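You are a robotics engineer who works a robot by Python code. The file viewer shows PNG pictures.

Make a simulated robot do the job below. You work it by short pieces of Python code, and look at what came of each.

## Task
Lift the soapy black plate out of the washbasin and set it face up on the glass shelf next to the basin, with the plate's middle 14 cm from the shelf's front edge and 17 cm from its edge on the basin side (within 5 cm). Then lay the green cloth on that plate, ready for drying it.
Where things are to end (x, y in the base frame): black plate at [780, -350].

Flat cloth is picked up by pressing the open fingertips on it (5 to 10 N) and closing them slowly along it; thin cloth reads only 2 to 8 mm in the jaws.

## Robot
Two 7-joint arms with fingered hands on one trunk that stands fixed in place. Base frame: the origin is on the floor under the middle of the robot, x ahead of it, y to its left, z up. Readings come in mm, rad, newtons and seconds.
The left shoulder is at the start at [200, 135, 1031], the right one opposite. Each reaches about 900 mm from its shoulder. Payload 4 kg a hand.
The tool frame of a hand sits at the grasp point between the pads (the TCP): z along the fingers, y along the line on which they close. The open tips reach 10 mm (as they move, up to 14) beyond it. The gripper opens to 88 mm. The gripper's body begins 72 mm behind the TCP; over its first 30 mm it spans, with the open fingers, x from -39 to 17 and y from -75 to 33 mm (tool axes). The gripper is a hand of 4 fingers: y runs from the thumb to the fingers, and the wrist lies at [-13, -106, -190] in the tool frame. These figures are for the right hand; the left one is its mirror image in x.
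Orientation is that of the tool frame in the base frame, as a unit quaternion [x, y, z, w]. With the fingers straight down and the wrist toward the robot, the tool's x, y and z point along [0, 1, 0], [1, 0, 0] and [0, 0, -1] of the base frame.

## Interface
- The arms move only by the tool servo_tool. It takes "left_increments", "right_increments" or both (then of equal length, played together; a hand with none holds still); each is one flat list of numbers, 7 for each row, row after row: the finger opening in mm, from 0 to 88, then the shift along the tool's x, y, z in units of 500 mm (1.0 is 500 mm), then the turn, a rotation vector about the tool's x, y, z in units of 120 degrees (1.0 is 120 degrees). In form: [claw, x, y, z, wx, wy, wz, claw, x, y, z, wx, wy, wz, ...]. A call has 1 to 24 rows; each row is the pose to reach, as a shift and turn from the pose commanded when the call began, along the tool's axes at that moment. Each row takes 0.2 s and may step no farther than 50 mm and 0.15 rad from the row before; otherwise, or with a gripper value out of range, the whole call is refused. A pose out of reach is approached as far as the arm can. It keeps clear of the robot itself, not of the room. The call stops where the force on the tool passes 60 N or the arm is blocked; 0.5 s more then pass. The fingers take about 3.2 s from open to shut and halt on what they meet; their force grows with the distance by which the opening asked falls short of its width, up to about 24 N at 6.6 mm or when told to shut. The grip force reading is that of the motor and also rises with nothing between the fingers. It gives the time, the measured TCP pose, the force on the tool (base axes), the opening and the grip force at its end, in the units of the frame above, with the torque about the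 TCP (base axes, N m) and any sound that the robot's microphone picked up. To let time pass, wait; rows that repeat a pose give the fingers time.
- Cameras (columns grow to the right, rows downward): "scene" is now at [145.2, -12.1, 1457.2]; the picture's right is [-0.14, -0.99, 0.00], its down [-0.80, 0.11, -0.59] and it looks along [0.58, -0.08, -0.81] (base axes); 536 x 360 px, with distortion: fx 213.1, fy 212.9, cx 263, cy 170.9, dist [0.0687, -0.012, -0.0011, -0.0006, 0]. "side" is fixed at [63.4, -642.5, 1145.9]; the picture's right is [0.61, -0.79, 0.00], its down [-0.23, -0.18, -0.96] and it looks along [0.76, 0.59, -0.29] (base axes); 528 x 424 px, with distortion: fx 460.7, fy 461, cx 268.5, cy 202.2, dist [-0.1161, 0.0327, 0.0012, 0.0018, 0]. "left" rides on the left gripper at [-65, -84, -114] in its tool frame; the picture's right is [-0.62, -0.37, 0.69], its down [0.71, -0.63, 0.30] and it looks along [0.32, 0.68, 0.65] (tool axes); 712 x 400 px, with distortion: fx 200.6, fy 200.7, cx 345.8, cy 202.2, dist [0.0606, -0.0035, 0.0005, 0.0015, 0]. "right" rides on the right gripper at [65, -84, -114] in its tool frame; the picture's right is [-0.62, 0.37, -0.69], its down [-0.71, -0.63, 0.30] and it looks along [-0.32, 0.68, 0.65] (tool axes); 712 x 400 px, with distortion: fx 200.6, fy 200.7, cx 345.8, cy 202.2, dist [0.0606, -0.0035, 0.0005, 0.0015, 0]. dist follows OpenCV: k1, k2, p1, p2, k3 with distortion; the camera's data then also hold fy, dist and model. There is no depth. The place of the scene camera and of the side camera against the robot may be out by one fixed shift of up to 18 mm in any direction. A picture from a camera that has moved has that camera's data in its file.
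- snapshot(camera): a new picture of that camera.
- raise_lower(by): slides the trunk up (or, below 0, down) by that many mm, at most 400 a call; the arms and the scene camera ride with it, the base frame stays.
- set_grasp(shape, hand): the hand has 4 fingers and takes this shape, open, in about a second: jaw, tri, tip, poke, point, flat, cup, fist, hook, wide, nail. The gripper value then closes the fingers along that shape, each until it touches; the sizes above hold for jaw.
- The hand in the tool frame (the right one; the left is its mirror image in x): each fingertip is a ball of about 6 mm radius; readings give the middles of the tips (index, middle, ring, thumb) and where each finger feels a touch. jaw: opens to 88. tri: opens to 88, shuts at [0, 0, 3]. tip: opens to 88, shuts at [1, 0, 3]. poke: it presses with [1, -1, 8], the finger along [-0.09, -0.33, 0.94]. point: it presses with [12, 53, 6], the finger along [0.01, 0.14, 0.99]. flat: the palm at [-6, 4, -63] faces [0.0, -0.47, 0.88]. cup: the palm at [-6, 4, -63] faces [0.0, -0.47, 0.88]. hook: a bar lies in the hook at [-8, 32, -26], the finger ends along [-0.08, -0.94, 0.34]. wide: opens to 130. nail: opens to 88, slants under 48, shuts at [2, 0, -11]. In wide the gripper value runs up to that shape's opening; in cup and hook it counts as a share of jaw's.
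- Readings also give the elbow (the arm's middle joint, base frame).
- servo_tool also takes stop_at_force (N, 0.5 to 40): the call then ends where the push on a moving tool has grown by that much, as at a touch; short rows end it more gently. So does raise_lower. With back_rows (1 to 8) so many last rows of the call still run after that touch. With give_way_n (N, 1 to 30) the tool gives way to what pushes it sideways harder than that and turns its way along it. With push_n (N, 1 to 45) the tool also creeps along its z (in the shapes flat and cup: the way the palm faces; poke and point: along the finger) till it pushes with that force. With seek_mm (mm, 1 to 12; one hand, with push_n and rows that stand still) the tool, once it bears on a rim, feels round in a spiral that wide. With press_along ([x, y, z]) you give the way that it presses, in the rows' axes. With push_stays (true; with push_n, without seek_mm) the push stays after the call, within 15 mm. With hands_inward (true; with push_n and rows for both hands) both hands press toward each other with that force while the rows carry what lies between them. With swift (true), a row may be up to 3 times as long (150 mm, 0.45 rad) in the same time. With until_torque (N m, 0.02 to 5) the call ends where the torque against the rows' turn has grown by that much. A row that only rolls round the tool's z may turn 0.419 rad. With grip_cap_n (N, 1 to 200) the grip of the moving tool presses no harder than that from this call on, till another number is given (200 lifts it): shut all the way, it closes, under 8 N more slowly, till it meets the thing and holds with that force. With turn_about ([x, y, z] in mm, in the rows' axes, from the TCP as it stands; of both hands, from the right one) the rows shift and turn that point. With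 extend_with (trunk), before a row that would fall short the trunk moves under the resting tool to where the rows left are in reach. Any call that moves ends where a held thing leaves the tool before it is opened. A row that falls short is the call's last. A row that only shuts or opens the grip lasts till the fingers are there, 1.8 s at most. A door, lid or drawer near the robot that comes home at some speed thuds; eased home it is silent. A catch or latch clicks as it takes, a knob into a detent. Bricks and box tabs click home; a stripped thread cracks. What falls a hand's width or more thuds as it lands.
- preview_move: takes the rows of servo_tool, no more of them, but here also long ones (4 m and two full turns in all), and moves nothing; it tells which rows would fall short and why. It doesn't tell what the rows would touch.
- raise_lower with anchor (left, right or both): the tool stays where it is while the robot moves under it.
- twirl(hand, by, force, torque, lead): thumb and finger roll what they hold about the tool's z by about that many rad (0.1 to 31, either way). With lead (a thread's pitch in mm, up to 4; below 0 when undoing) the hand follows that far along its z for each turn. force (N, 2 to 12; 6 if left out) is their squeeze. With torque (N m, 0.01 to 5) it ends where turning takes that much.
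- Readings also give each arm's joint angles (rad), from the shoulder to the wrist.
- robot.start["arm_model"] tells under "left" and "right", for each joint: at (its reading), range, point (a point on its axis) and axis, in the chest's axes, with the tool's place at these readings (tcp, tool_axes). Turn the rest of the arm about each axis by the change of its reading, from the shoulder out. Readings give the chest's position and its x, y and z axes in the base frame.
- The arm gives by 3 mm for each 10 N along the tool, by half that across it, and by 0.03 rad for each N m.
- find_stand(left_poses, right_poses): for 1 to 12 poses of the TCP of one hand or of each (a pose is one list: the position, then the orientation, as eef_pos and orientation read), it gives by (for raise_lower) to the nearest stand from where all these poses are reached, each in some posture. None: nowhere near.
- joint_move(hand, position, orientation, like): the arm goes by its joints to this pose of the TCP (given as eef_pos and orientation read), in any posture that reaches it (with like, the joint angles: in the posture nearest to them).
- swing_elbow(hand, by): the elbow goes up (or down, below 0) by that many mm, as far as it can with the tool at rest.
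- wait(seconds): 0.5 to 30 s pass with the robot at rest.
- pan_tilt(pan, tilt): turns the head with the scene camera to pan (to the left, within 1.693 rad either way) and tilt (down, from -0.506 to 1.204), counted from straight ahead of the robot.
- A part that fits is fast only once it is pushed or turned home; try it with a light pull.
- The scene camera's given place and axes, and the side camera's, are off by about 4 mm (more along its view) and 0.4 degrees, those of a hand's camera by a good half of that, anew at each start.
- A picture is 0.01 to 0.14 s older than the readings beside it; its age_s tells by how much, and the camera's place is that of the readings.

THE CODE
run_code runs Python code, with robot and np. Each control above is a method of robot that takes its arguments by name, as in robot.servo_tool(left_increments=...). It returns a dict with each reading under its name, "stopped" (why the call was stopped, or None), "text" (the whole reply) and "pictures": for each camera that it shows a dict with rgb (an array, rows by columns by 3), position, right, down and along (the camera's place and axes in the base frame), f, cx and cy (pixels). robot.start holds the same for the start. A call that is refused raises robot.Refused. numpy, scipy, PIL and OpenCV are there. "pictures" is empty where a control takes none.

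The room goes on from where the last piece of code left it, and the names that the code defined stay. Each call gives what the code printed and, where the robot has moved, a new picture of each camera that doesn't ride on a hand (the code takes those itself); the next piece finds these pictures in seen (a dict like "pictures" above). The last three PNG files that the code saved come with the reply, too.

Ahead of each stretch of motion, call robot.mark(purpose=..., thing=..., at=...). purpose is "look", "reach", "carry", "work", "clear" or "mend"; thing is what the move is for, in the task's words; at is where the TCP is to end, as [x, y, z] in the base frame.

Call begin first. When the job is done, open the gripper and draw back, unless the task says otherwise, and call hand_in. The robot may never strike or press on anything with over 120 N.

Request:
begin()

```text
The code runs in /workdir/runs/start0.
clock: 0.0
left_eef_pos: [598.1, 193.1, 988.8]
left_orientation: [0.707, 0.707, 0.0, -0.001]
left_ft_force: [0.5, 0.3, 0.4]
left_moment: [-0.01, -0.01, -0.03]
left_finger_gap: 87.7
left_grip_force: 0.1
left_shape: jaw
left_fingertips: [[-4.2, 48.7, 2.5], [9.7, 49.6, 2.8], [23.3, 50.0, 0.6], [0.5, -50.1, 1.5]]
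left_joint angles: [0.091, 0.052, -0.15, 2.346, 0.939, 0.187, -1.121]
left_elbow: [255.2, 143.2, 1389.9]
right_eef_pos: [457.3, -334.4, 1051.8]
right_orientation: [0.707, 0.707, -0.001, -0.001]
right_ft_force: [-0.1, 0.8, -0.3]
right_moment: [-0.01, 0.01, 0.0]
right_finger_gap: 87.4
right_grip_force: 0.0
right_shape: jaw
right_fingertips: [[5.0, 48.5, 2.2], [-8.3, 49.6, 3.4], [-23.2, 49.4, 0.3], [0.2, -49.7, 1.0]]
right_joint angles: [0.417, -0.199, -0.471, 2.346, 0.684, 0.665, -1.382]
right_elbow: [158.6, -136.7, 1394.2]
trunk travel left (down, up): [-486.0, 284.0]
chest position: [201.4, -1.3, 1030.6]
chest axes: [[1.0, -0.0002, -0.0011], [0.0002, 1.0, 0.0001], [0.0011, -0.0001, 1.0]]
head pan, tilt: [-0.143, 0.941]
at 0 s; pictures: scene, side
```

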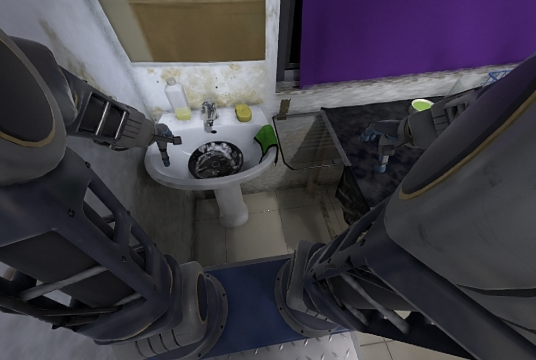

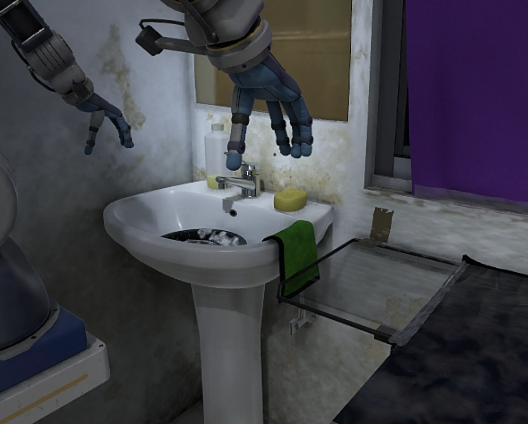

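```python
from PIL import Image
import cv2, json
print(robot.start.keys())
print(robot.start['arm_model'])
P={}
for c in ['scene','side','left','right']:
    r=robot.snapshot(camera=c)
    P[c]=r['pictures'][c]
    print(c,{k:v for k,v in P[c].items() if k!='rgb'})
def crop(p,box,s,name):
    im=Image.fromarray(p['rgb'].astype(np.uint8)).crop(box)
    im=im.resize((im.width*s,im.height*s),Image.BICUBIC); im.save(name)
crop(P['scene'],(130,60,370,220),6,'a.png')
crop(P['side'],(90,130,500,370),4,'b.png')
Image.fromarray(np.vstack([P['left']['rgb'],P['right']['rgb']])).resize((1424,1600),Image.BICUBIC).save('c.png')
```

```text
dict_keys(['stopped', 'text', 'clock', 'left_eef_pos', 'left_orientation', 'left_ft_force', 'left_moment', 'left_finger_gap', 'left_grip_force', 'left_shape', 'left_fingertips', 'left_joint angles', 'left_elbow', 'right_eef_pos', 'right_orientation', 'right_ft_force', 'right_moment', 'right_finger_gap', 'right_grip_force', 'right_shape', 'right_fingertips', 'right_joint angles', 'right_elbow', 'trunk travel left (down, up)', 'chest position', 'chest axes', 'head pan, tilt', 'pictures', 'arm_model'])
{'left': {'at': [0.09146, 0.05184, -0.1501, 2.34607, 0.93899, 0.18675, -1.12015], 'range': [[-2.16421, 2.16421], [-1.46608, 2.05949], [-2.56563, 2.56563], [0.03491, 2.56563], [-2.86234, 2.86234], [-2.00713, 2.00713], [-3.00197, 3.00197]], 'point': [[-0.9, 135.1, -149.5], [-1.1, 135.1, 0.5], [4.4, 135.6, 108.5], [53.0, 145.6, 358.6], [146.7, 169.1, 308.5], [289.5, 205.5, 148.8], [331.8, 205.5, 93.0]], 'axis': [[-0.0011, 0.0001, 1.0], [-0.0914, 0.9958, -0.0002], [-0.0506, -0.0048, -0.9987], [-0.239, 0.971, 0.0074], [-0.6572, -0.1674, 0.7349], [-0.718, 0.4357, -0.5429], [-0.6032, -0.0003, 0.7976]], 'slides': [False, False, False, False, False, False, False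], 'tcp': [395.8, 192.9, -40.8], 'tool_axes': [[-0.0001, 1.0, 0.0003], [1.0, 0.0001, 0.0018], [0.0018, 0.0003, -1.0]]}, 'right': {'at': [0.41783, -0.19932, -0.47141, 2.3452, 0.68382, 0.66427, -1.38143], 'range': [[-2.16421, 2.16421], [-1.46608, 2.05949], [-2.56563, 2.56563], [0.03491, 2.56563], [-2.86234, 2.86234], [-2.00713, 2.00713], [-3.00197, 3.00197]], 'point': [[-0.9, -134.9, -149.5], [-1.1, -134.9, 0.5], [-20.8, -126.2, 106.5], [-44.0, -134.4, 360.2], [25.0, -214.2, 333.6], [148.0, -346.0, 212.2], [190.1, -346.0, 156.3]], 'axis': [[0.0011, -0.0001, -1.0], [0.4058, 0.914, 0.0004], [-0.182, 0.0804, 0.98], [0.7682, 0.6337, 0.0907], [0.566, -0.6062, -0.5586], [0.7844, 0.1877, 0.5912], [0.602, -0.001, -0.7985]], 'slides': [False, False, False, False, False, False, False], 'tcp': [254.0, -333.5, 22.4], 'tool_axes': [[0.001, 1.0, -0.0004], [1.0, -0.001, 0.0002], [0.0002, -0.0004, -1.0]]}}
scene {'position': array([ 145.2,  -12.1, 1457.2]), 'right': array([-1.421e-01, -9.898e-01,  1.000e-04]), 'down': array([-0.8008,  0.1149, -0.5878]), 'along': array([ 0.5818, -0.0836, -0.809 ]), 'f': 213.1, 'cx': 263.0, 'cy': 170.9, 'fy': 212.9, 'dist': array([ 0.0687, -0.012 , -0.0011, -0.0006,  0.    ]), 'model': 'radial', 'age_s': 0.033}
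side {'position': array([  63.4, -642.5, 1145.9]), 'right': array([ 0.611 , -0.7916,  0.    ]), 'down': array([-0.2277, -0.1757, -0.9577]), 'along': array([ 0.7582,  0.5852, -0.2876]), 'f': 460.7, 'cx': 268.5, 'cy': 202.2, 'fy': 461.0, 'dist': array([-0.1161,  0.0327,  0.0012,  0.0018,  0.    ]), 'model': 'radial', 'age_s': 0.047}
left {'position': array([ 513.2,  126.7, 1101.6]), 'right': array([-0.3694, -0.6189, -0.6933]), 'down': array([-0.6296,  0.7153, -0.3031]), 'along': array([ 0.6835,  0.3246, -0.6538]), 'f': 200.6, 'cx': 345.8, 'cy': 202.2, 'fy': 200.7, 'dist': array([ 0.0606, -0.0035,  0.0005,  0.0015,  0.    ]), 'model': 'radial', 'age_s': 0.03}
right {'position': array([ 372.4, -268.7, 1165.6]), 'right': array([ 0.3692, -0.6198,  0.6925]), 'down': array([-0.6326, -0.7135, -0.3014]), 'along': array([ 0.6808, -0.3268, -0.6555]), 'f': 200.6, 'cx': 345.8, 'cy': 202.2, 'fy': 200.7, 'dist': array([ 0.0606, -0.0035,  0.0005,  0.0015,  0.    ]), 'model': 'radial', 'age_s': 0.024}
at 0 s; pictures: a.png, b.png, c.png
```

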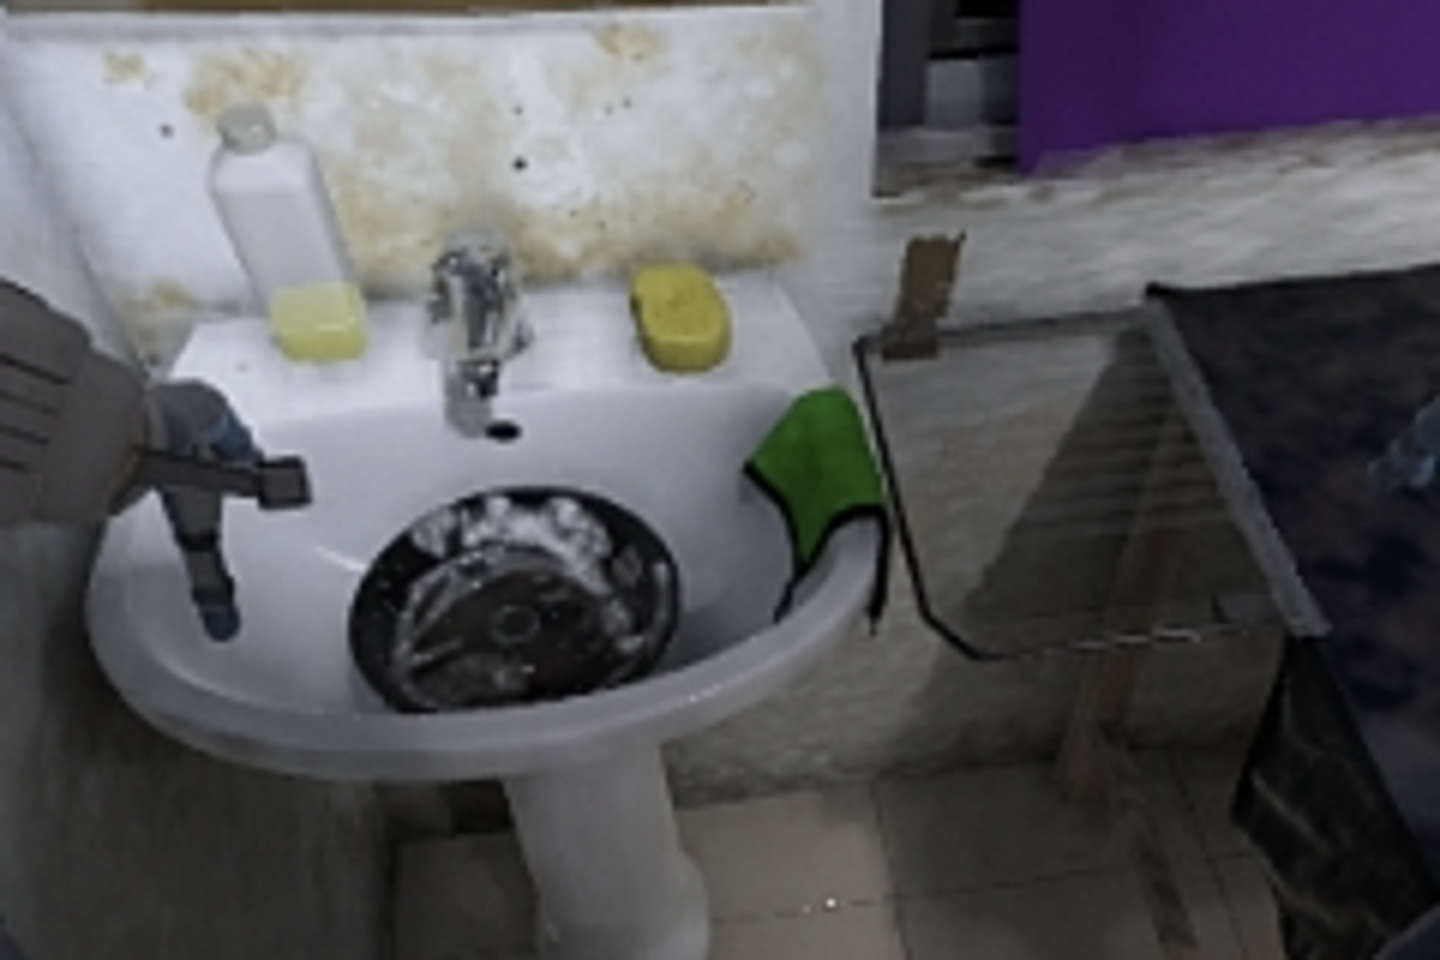

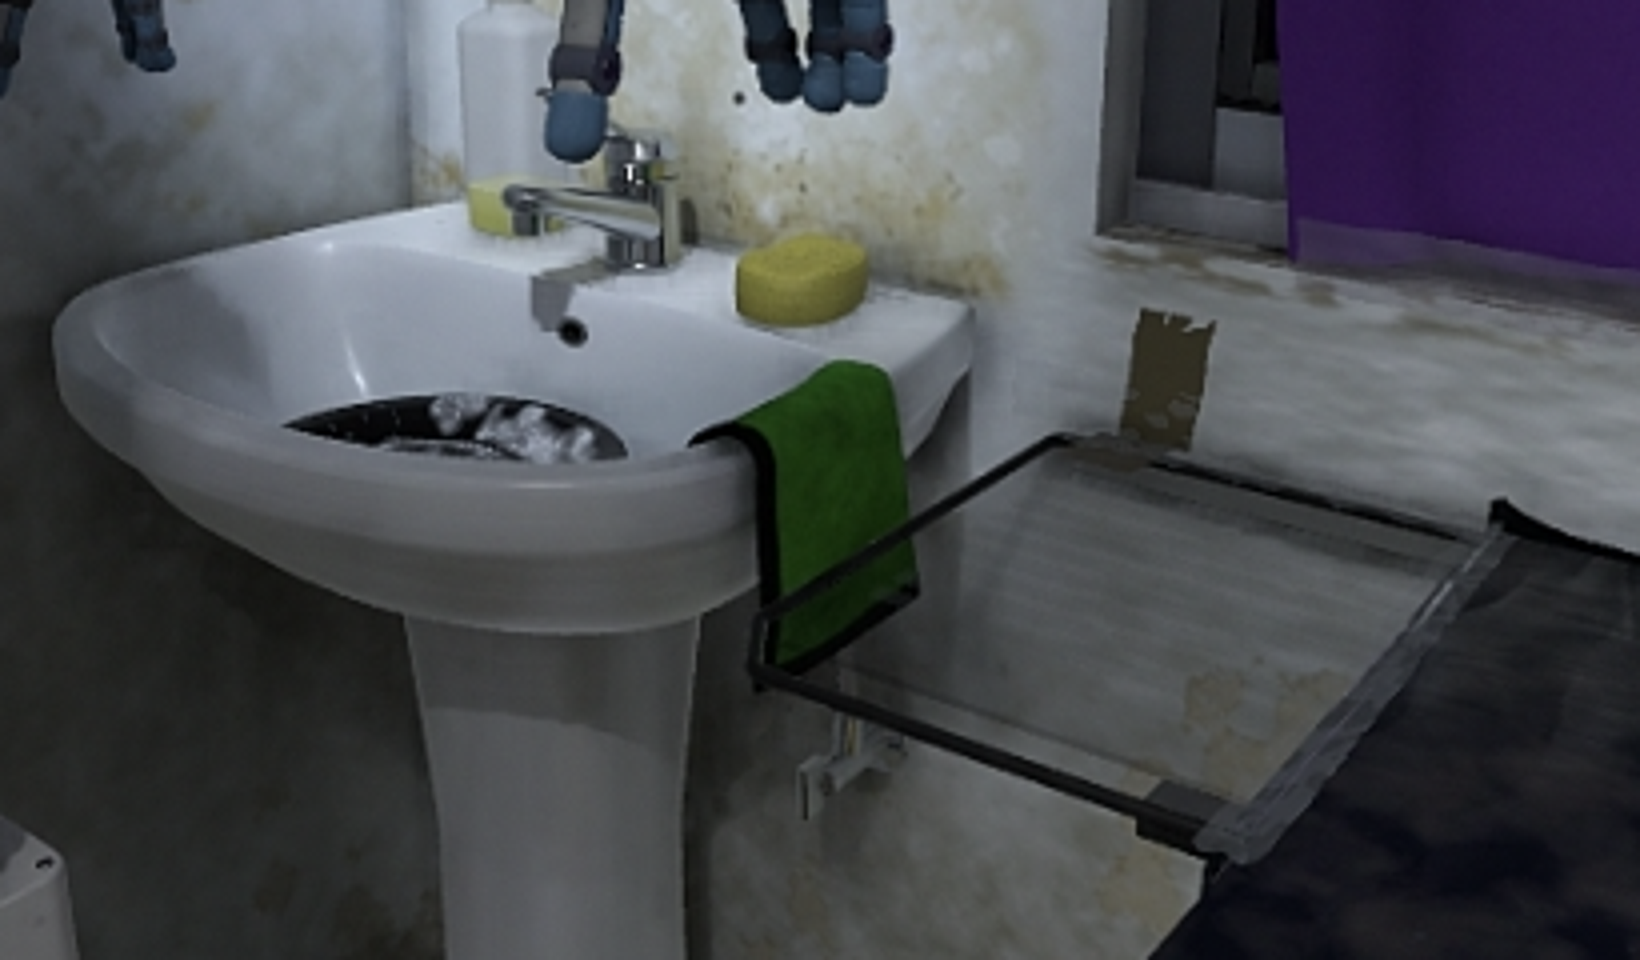

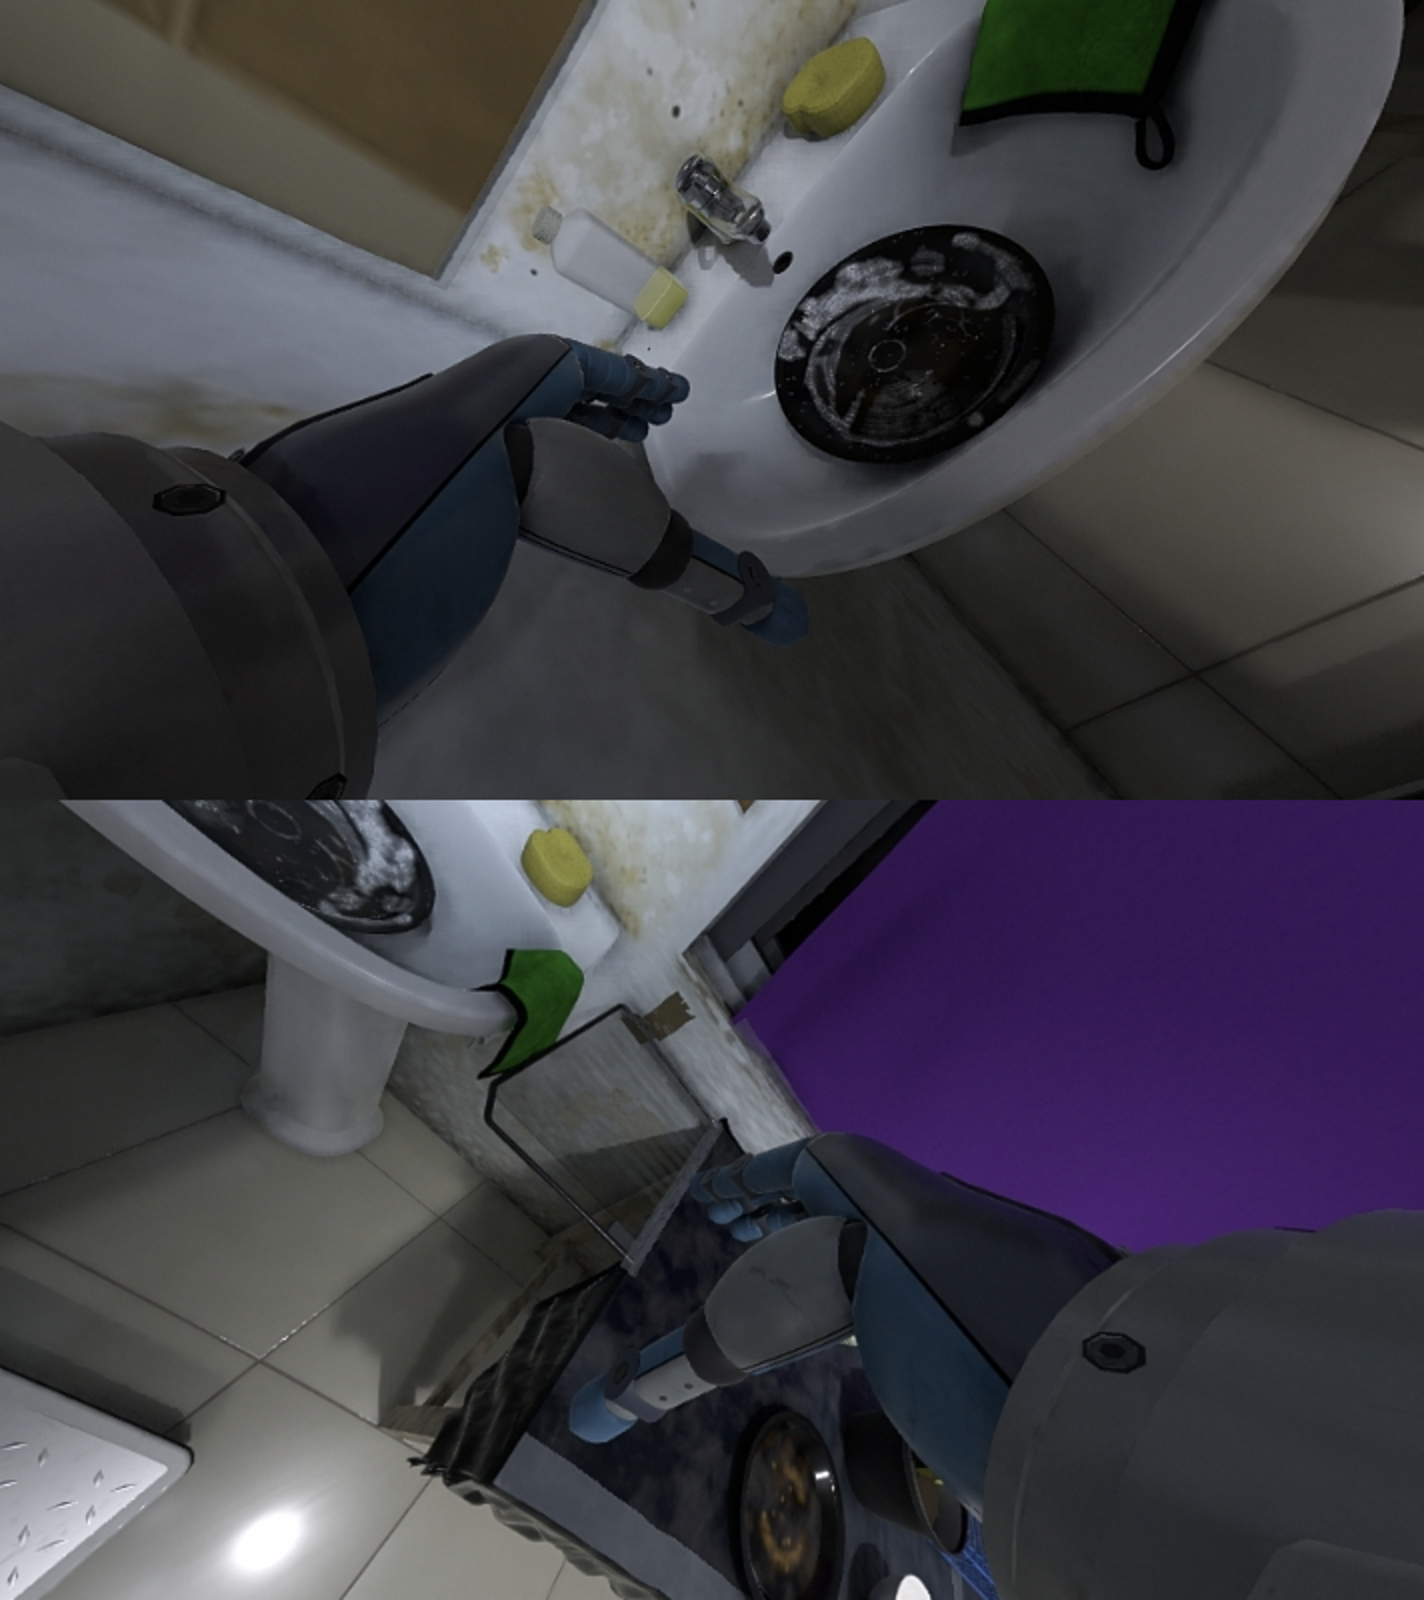

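```python
from scipy.spatial.transform import Rotation as Rot, Slerp
from scipy.optimize import least_squares
from PIL import ImageDraw
def K(p): return np.array([[p['f'],0,p['cx']],[0,p['fy'],p['cy']],[0,0,1.]])
def RR(p):
    M=np.array([p['right'],p['down'],p['along']],float)
    u,s,vt=np.linalg.svd(M); return u@vt
def ray(p,uv):
    n=cv2.undistortPointsIter(np.array([[uv]],float),K(p),np.array(p['dist'],float),None,None,(3,100,1e-9))[0,0]
    d=RR(p).T@np.array([n[0],n[1],1]); return d/np.linalg.norm(d)
def proj(p,X):
    X=np.atleast_2d(np.array(X,float)); Xc=(X-p['position'])@RR(p).T
    return cv2.projectPoints(Xc,np.zeros(3),np.zeros(3),K(p),np.array(p['dist'],float))[0][:,0]
def tri(obs):
    A=np.zeros((3,3));b=np.zeros(3)
    for p,uv in obs:
        d=ray(p,uv);M=np.eye(3)-np.outer(d,d);A+=M;b+=M@p['position']
    X=np.linalg.solve(A,b)
    return X.round(1),[ (proj(p,X)[0]-uv).round(1) for p,uv in obs]
def onz(p,uv,z):
    d=ray(p,uv);return p['position']+d*(z-p['position'][2])/d[2]
def avg(c,n=6):
    ims=[]
    for i in range(n):
        p=robot.snapshot(camera=c)['pictures'][c]; ims.append(p['rgb'].astype(float))
    p=dict(p);p['rgb']=np.mean(ims,0).round().astype(np.uint8);return p
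def view(p,box,s,name=None,pts=None,gam=1.0,grid=10):
    a=(255*(p['rgb']/255.)**gam).astype(np.uint8)
    im=Image.fromarray(a).crop(box); im=im.resize((im.width*s,im.height*s),Image.BICUBIC)
    d=ImageDraw.Draw(im)
    if grid:
        for u in range((box[0]//grid+1)*grid,box[2],grid):
            x=(u-box[0]+.5)*s; d.line([x,0,x,6],fill='yellow'); d.text((x-8,8),str(u),fill='yellow')
            for v in range((box[1]//grid+1)*grid,box[3],grid):
                y=(v-box[1]+.5)*s; d.point([x,y],fill='yellow');d.point([x+1,y],fill='yellow')
        for v in range((box[1]//grid+1)*grid,box[3],grid):
            y=(v-box[1]+.5)*s; d.line([0,y,6,y],fill='yellow'); d.text((8,y-5),str(v),fill='yellow')
    if pts is not None:
        for col,X in pts:
            for u,v in proj(p,X):
                x=(u-box[0]+.5)*s;y=(v-box[1]+.5)*s; d.ellipse([x-1.5,y-1.5,x+1.5,y+1.5],fill=col)
    if name: im.save(name)
    return im
P0={c:avg(c) for c in ['scene','side','left','right']}
view(P0['left'],(370,0,710,260),5,'a.png',gam=.7)
view(P0['right'],(60,0,400,260),5,'b.png',gam=.7)
view(P0['side'],(150,190,480,360),5,'c.png',gam=.7)
```

```text
at 0 s; pictures: a.png, b.png, c.png
```

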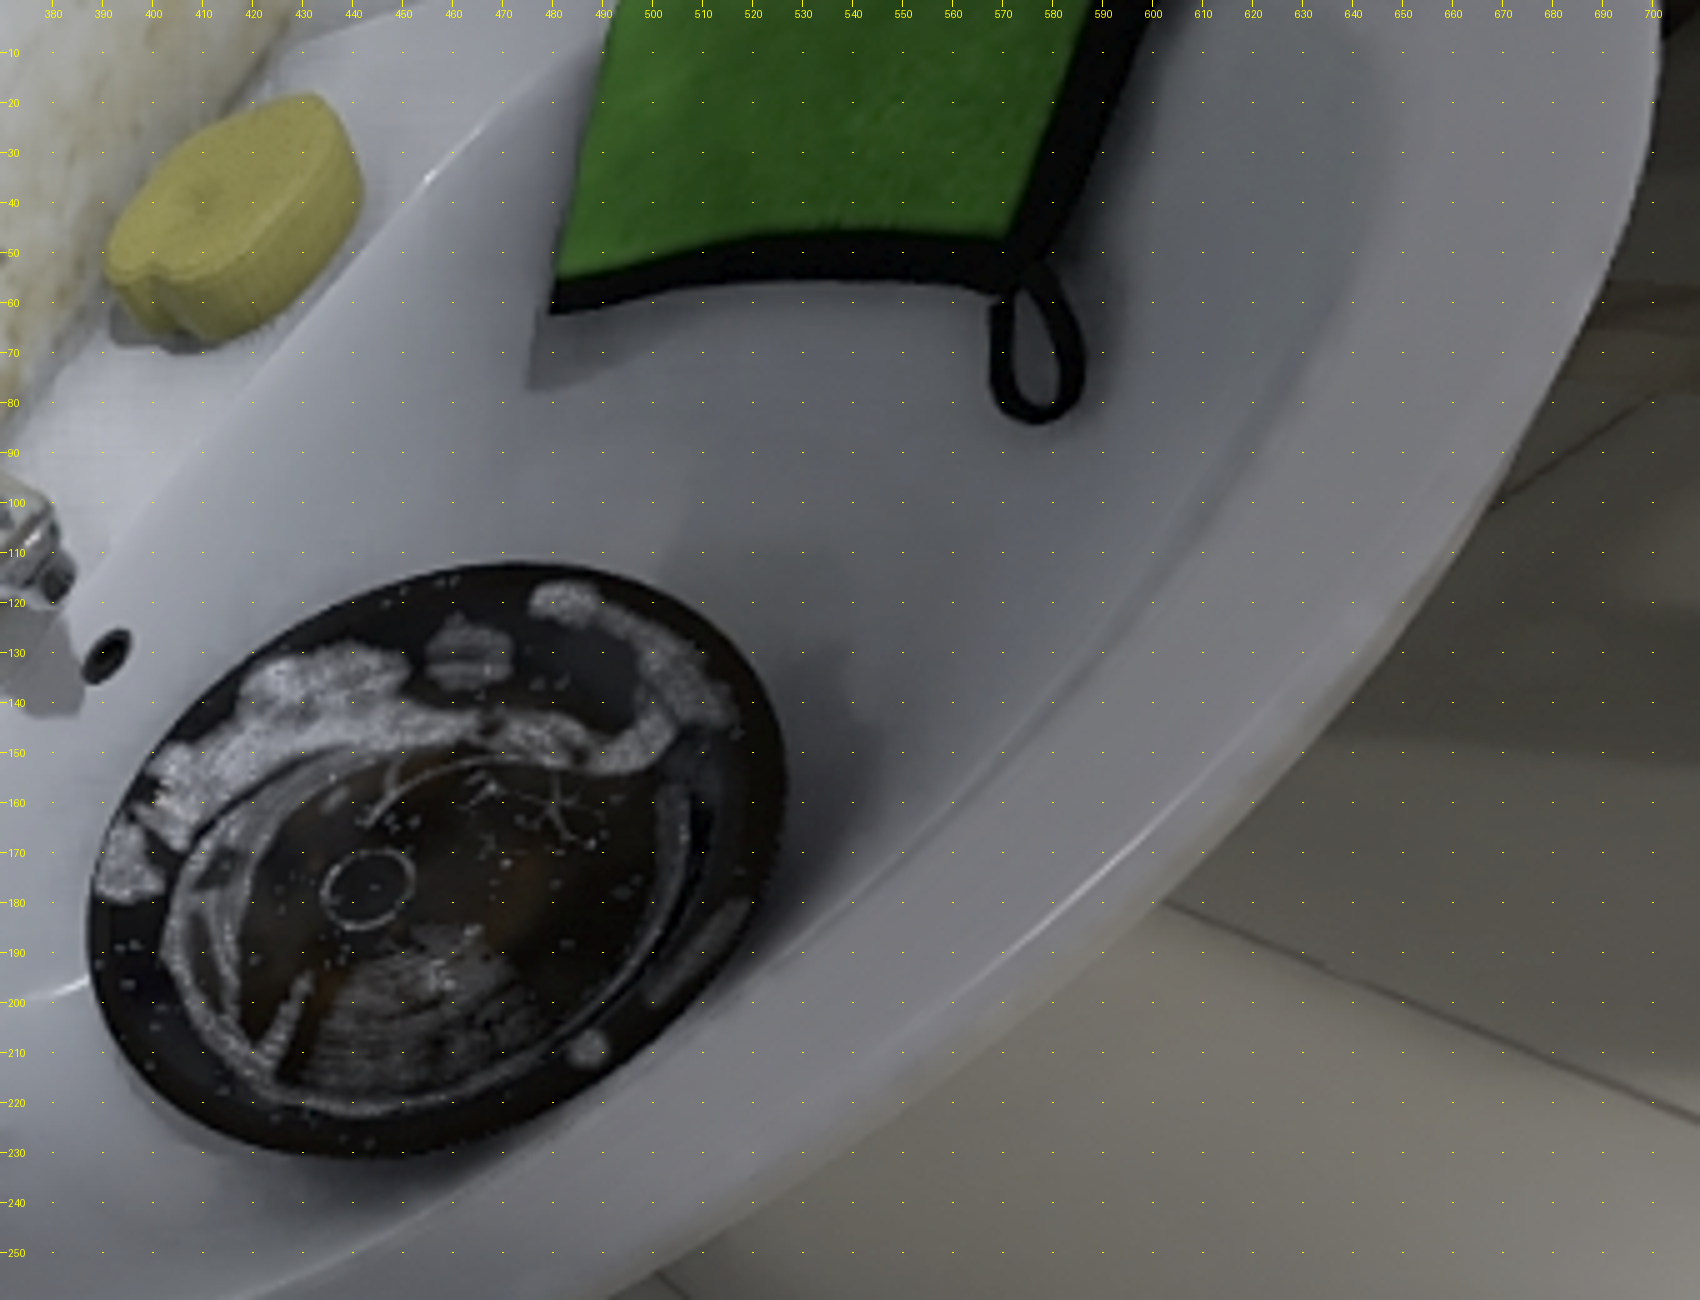

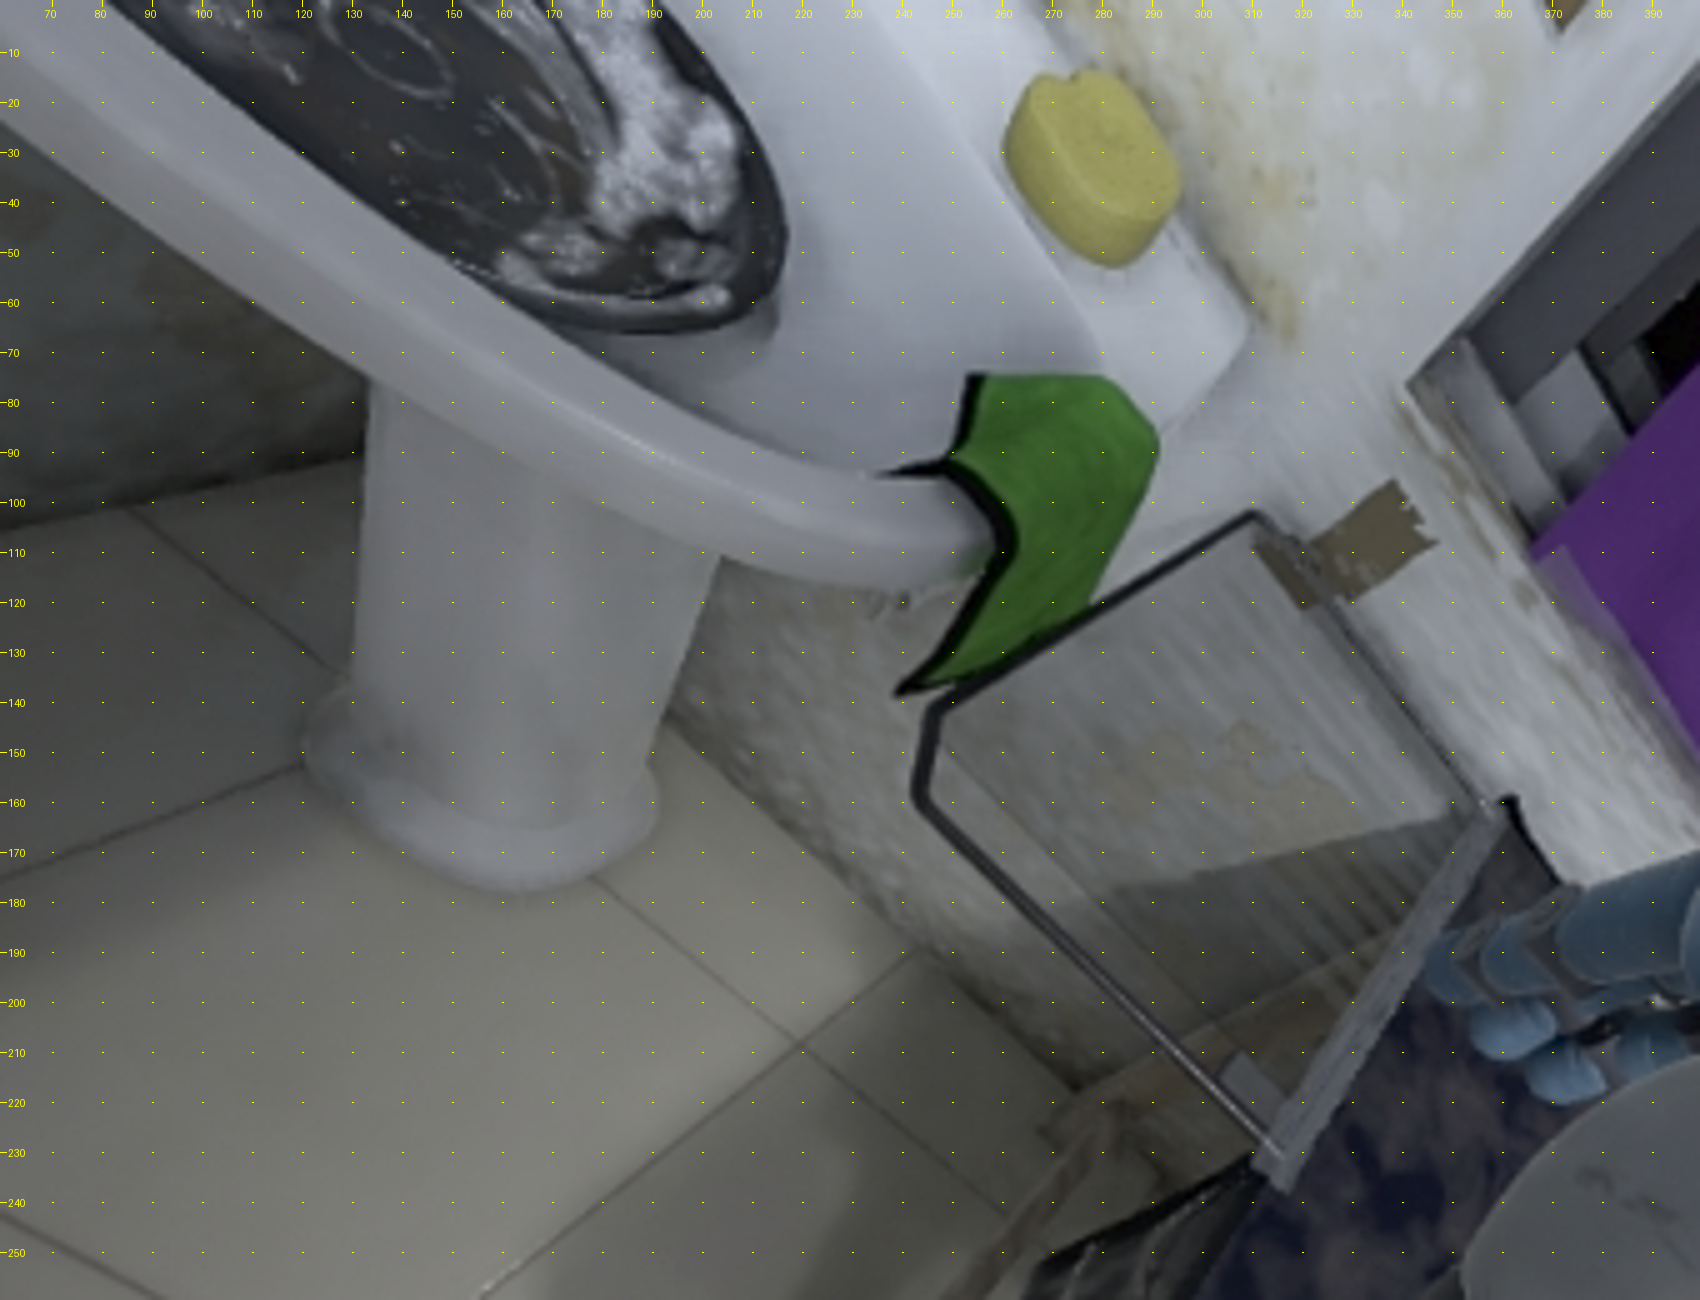

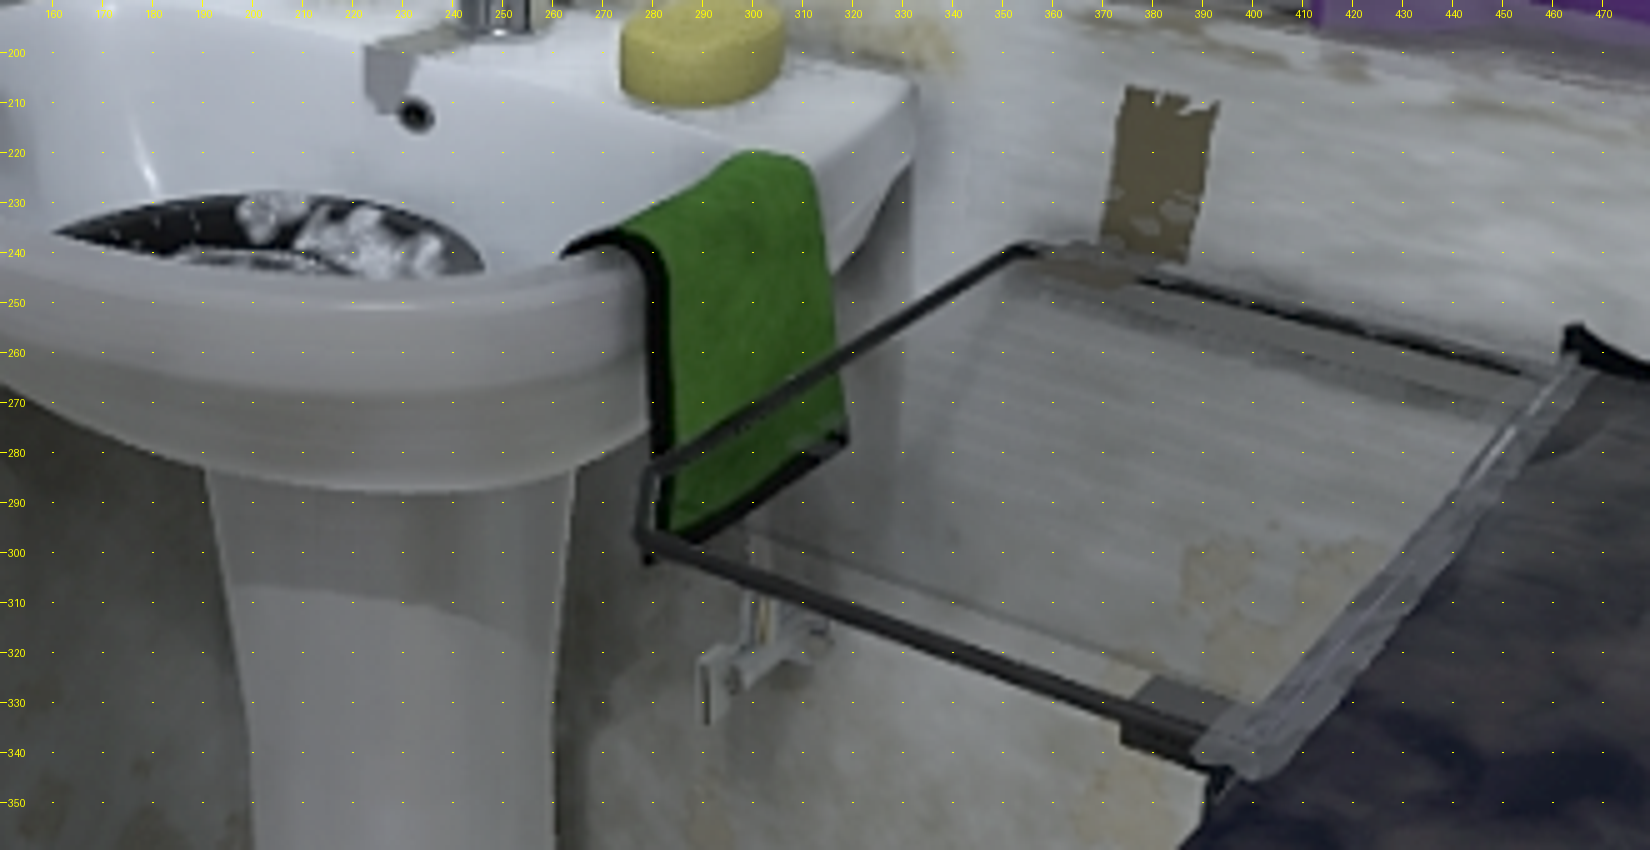

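```python
view(P0['scene'],(140,90,360,200),8,'a.png',gam=.7)
view(P0['side'],(70,80,330,260),6,'b.png',gam=.7)
view(P0['left'],(240,40,460,320),5,'c.png',gam=.7)
```

```text
at 0 s; pictures: a.png, b.png, c.png
```

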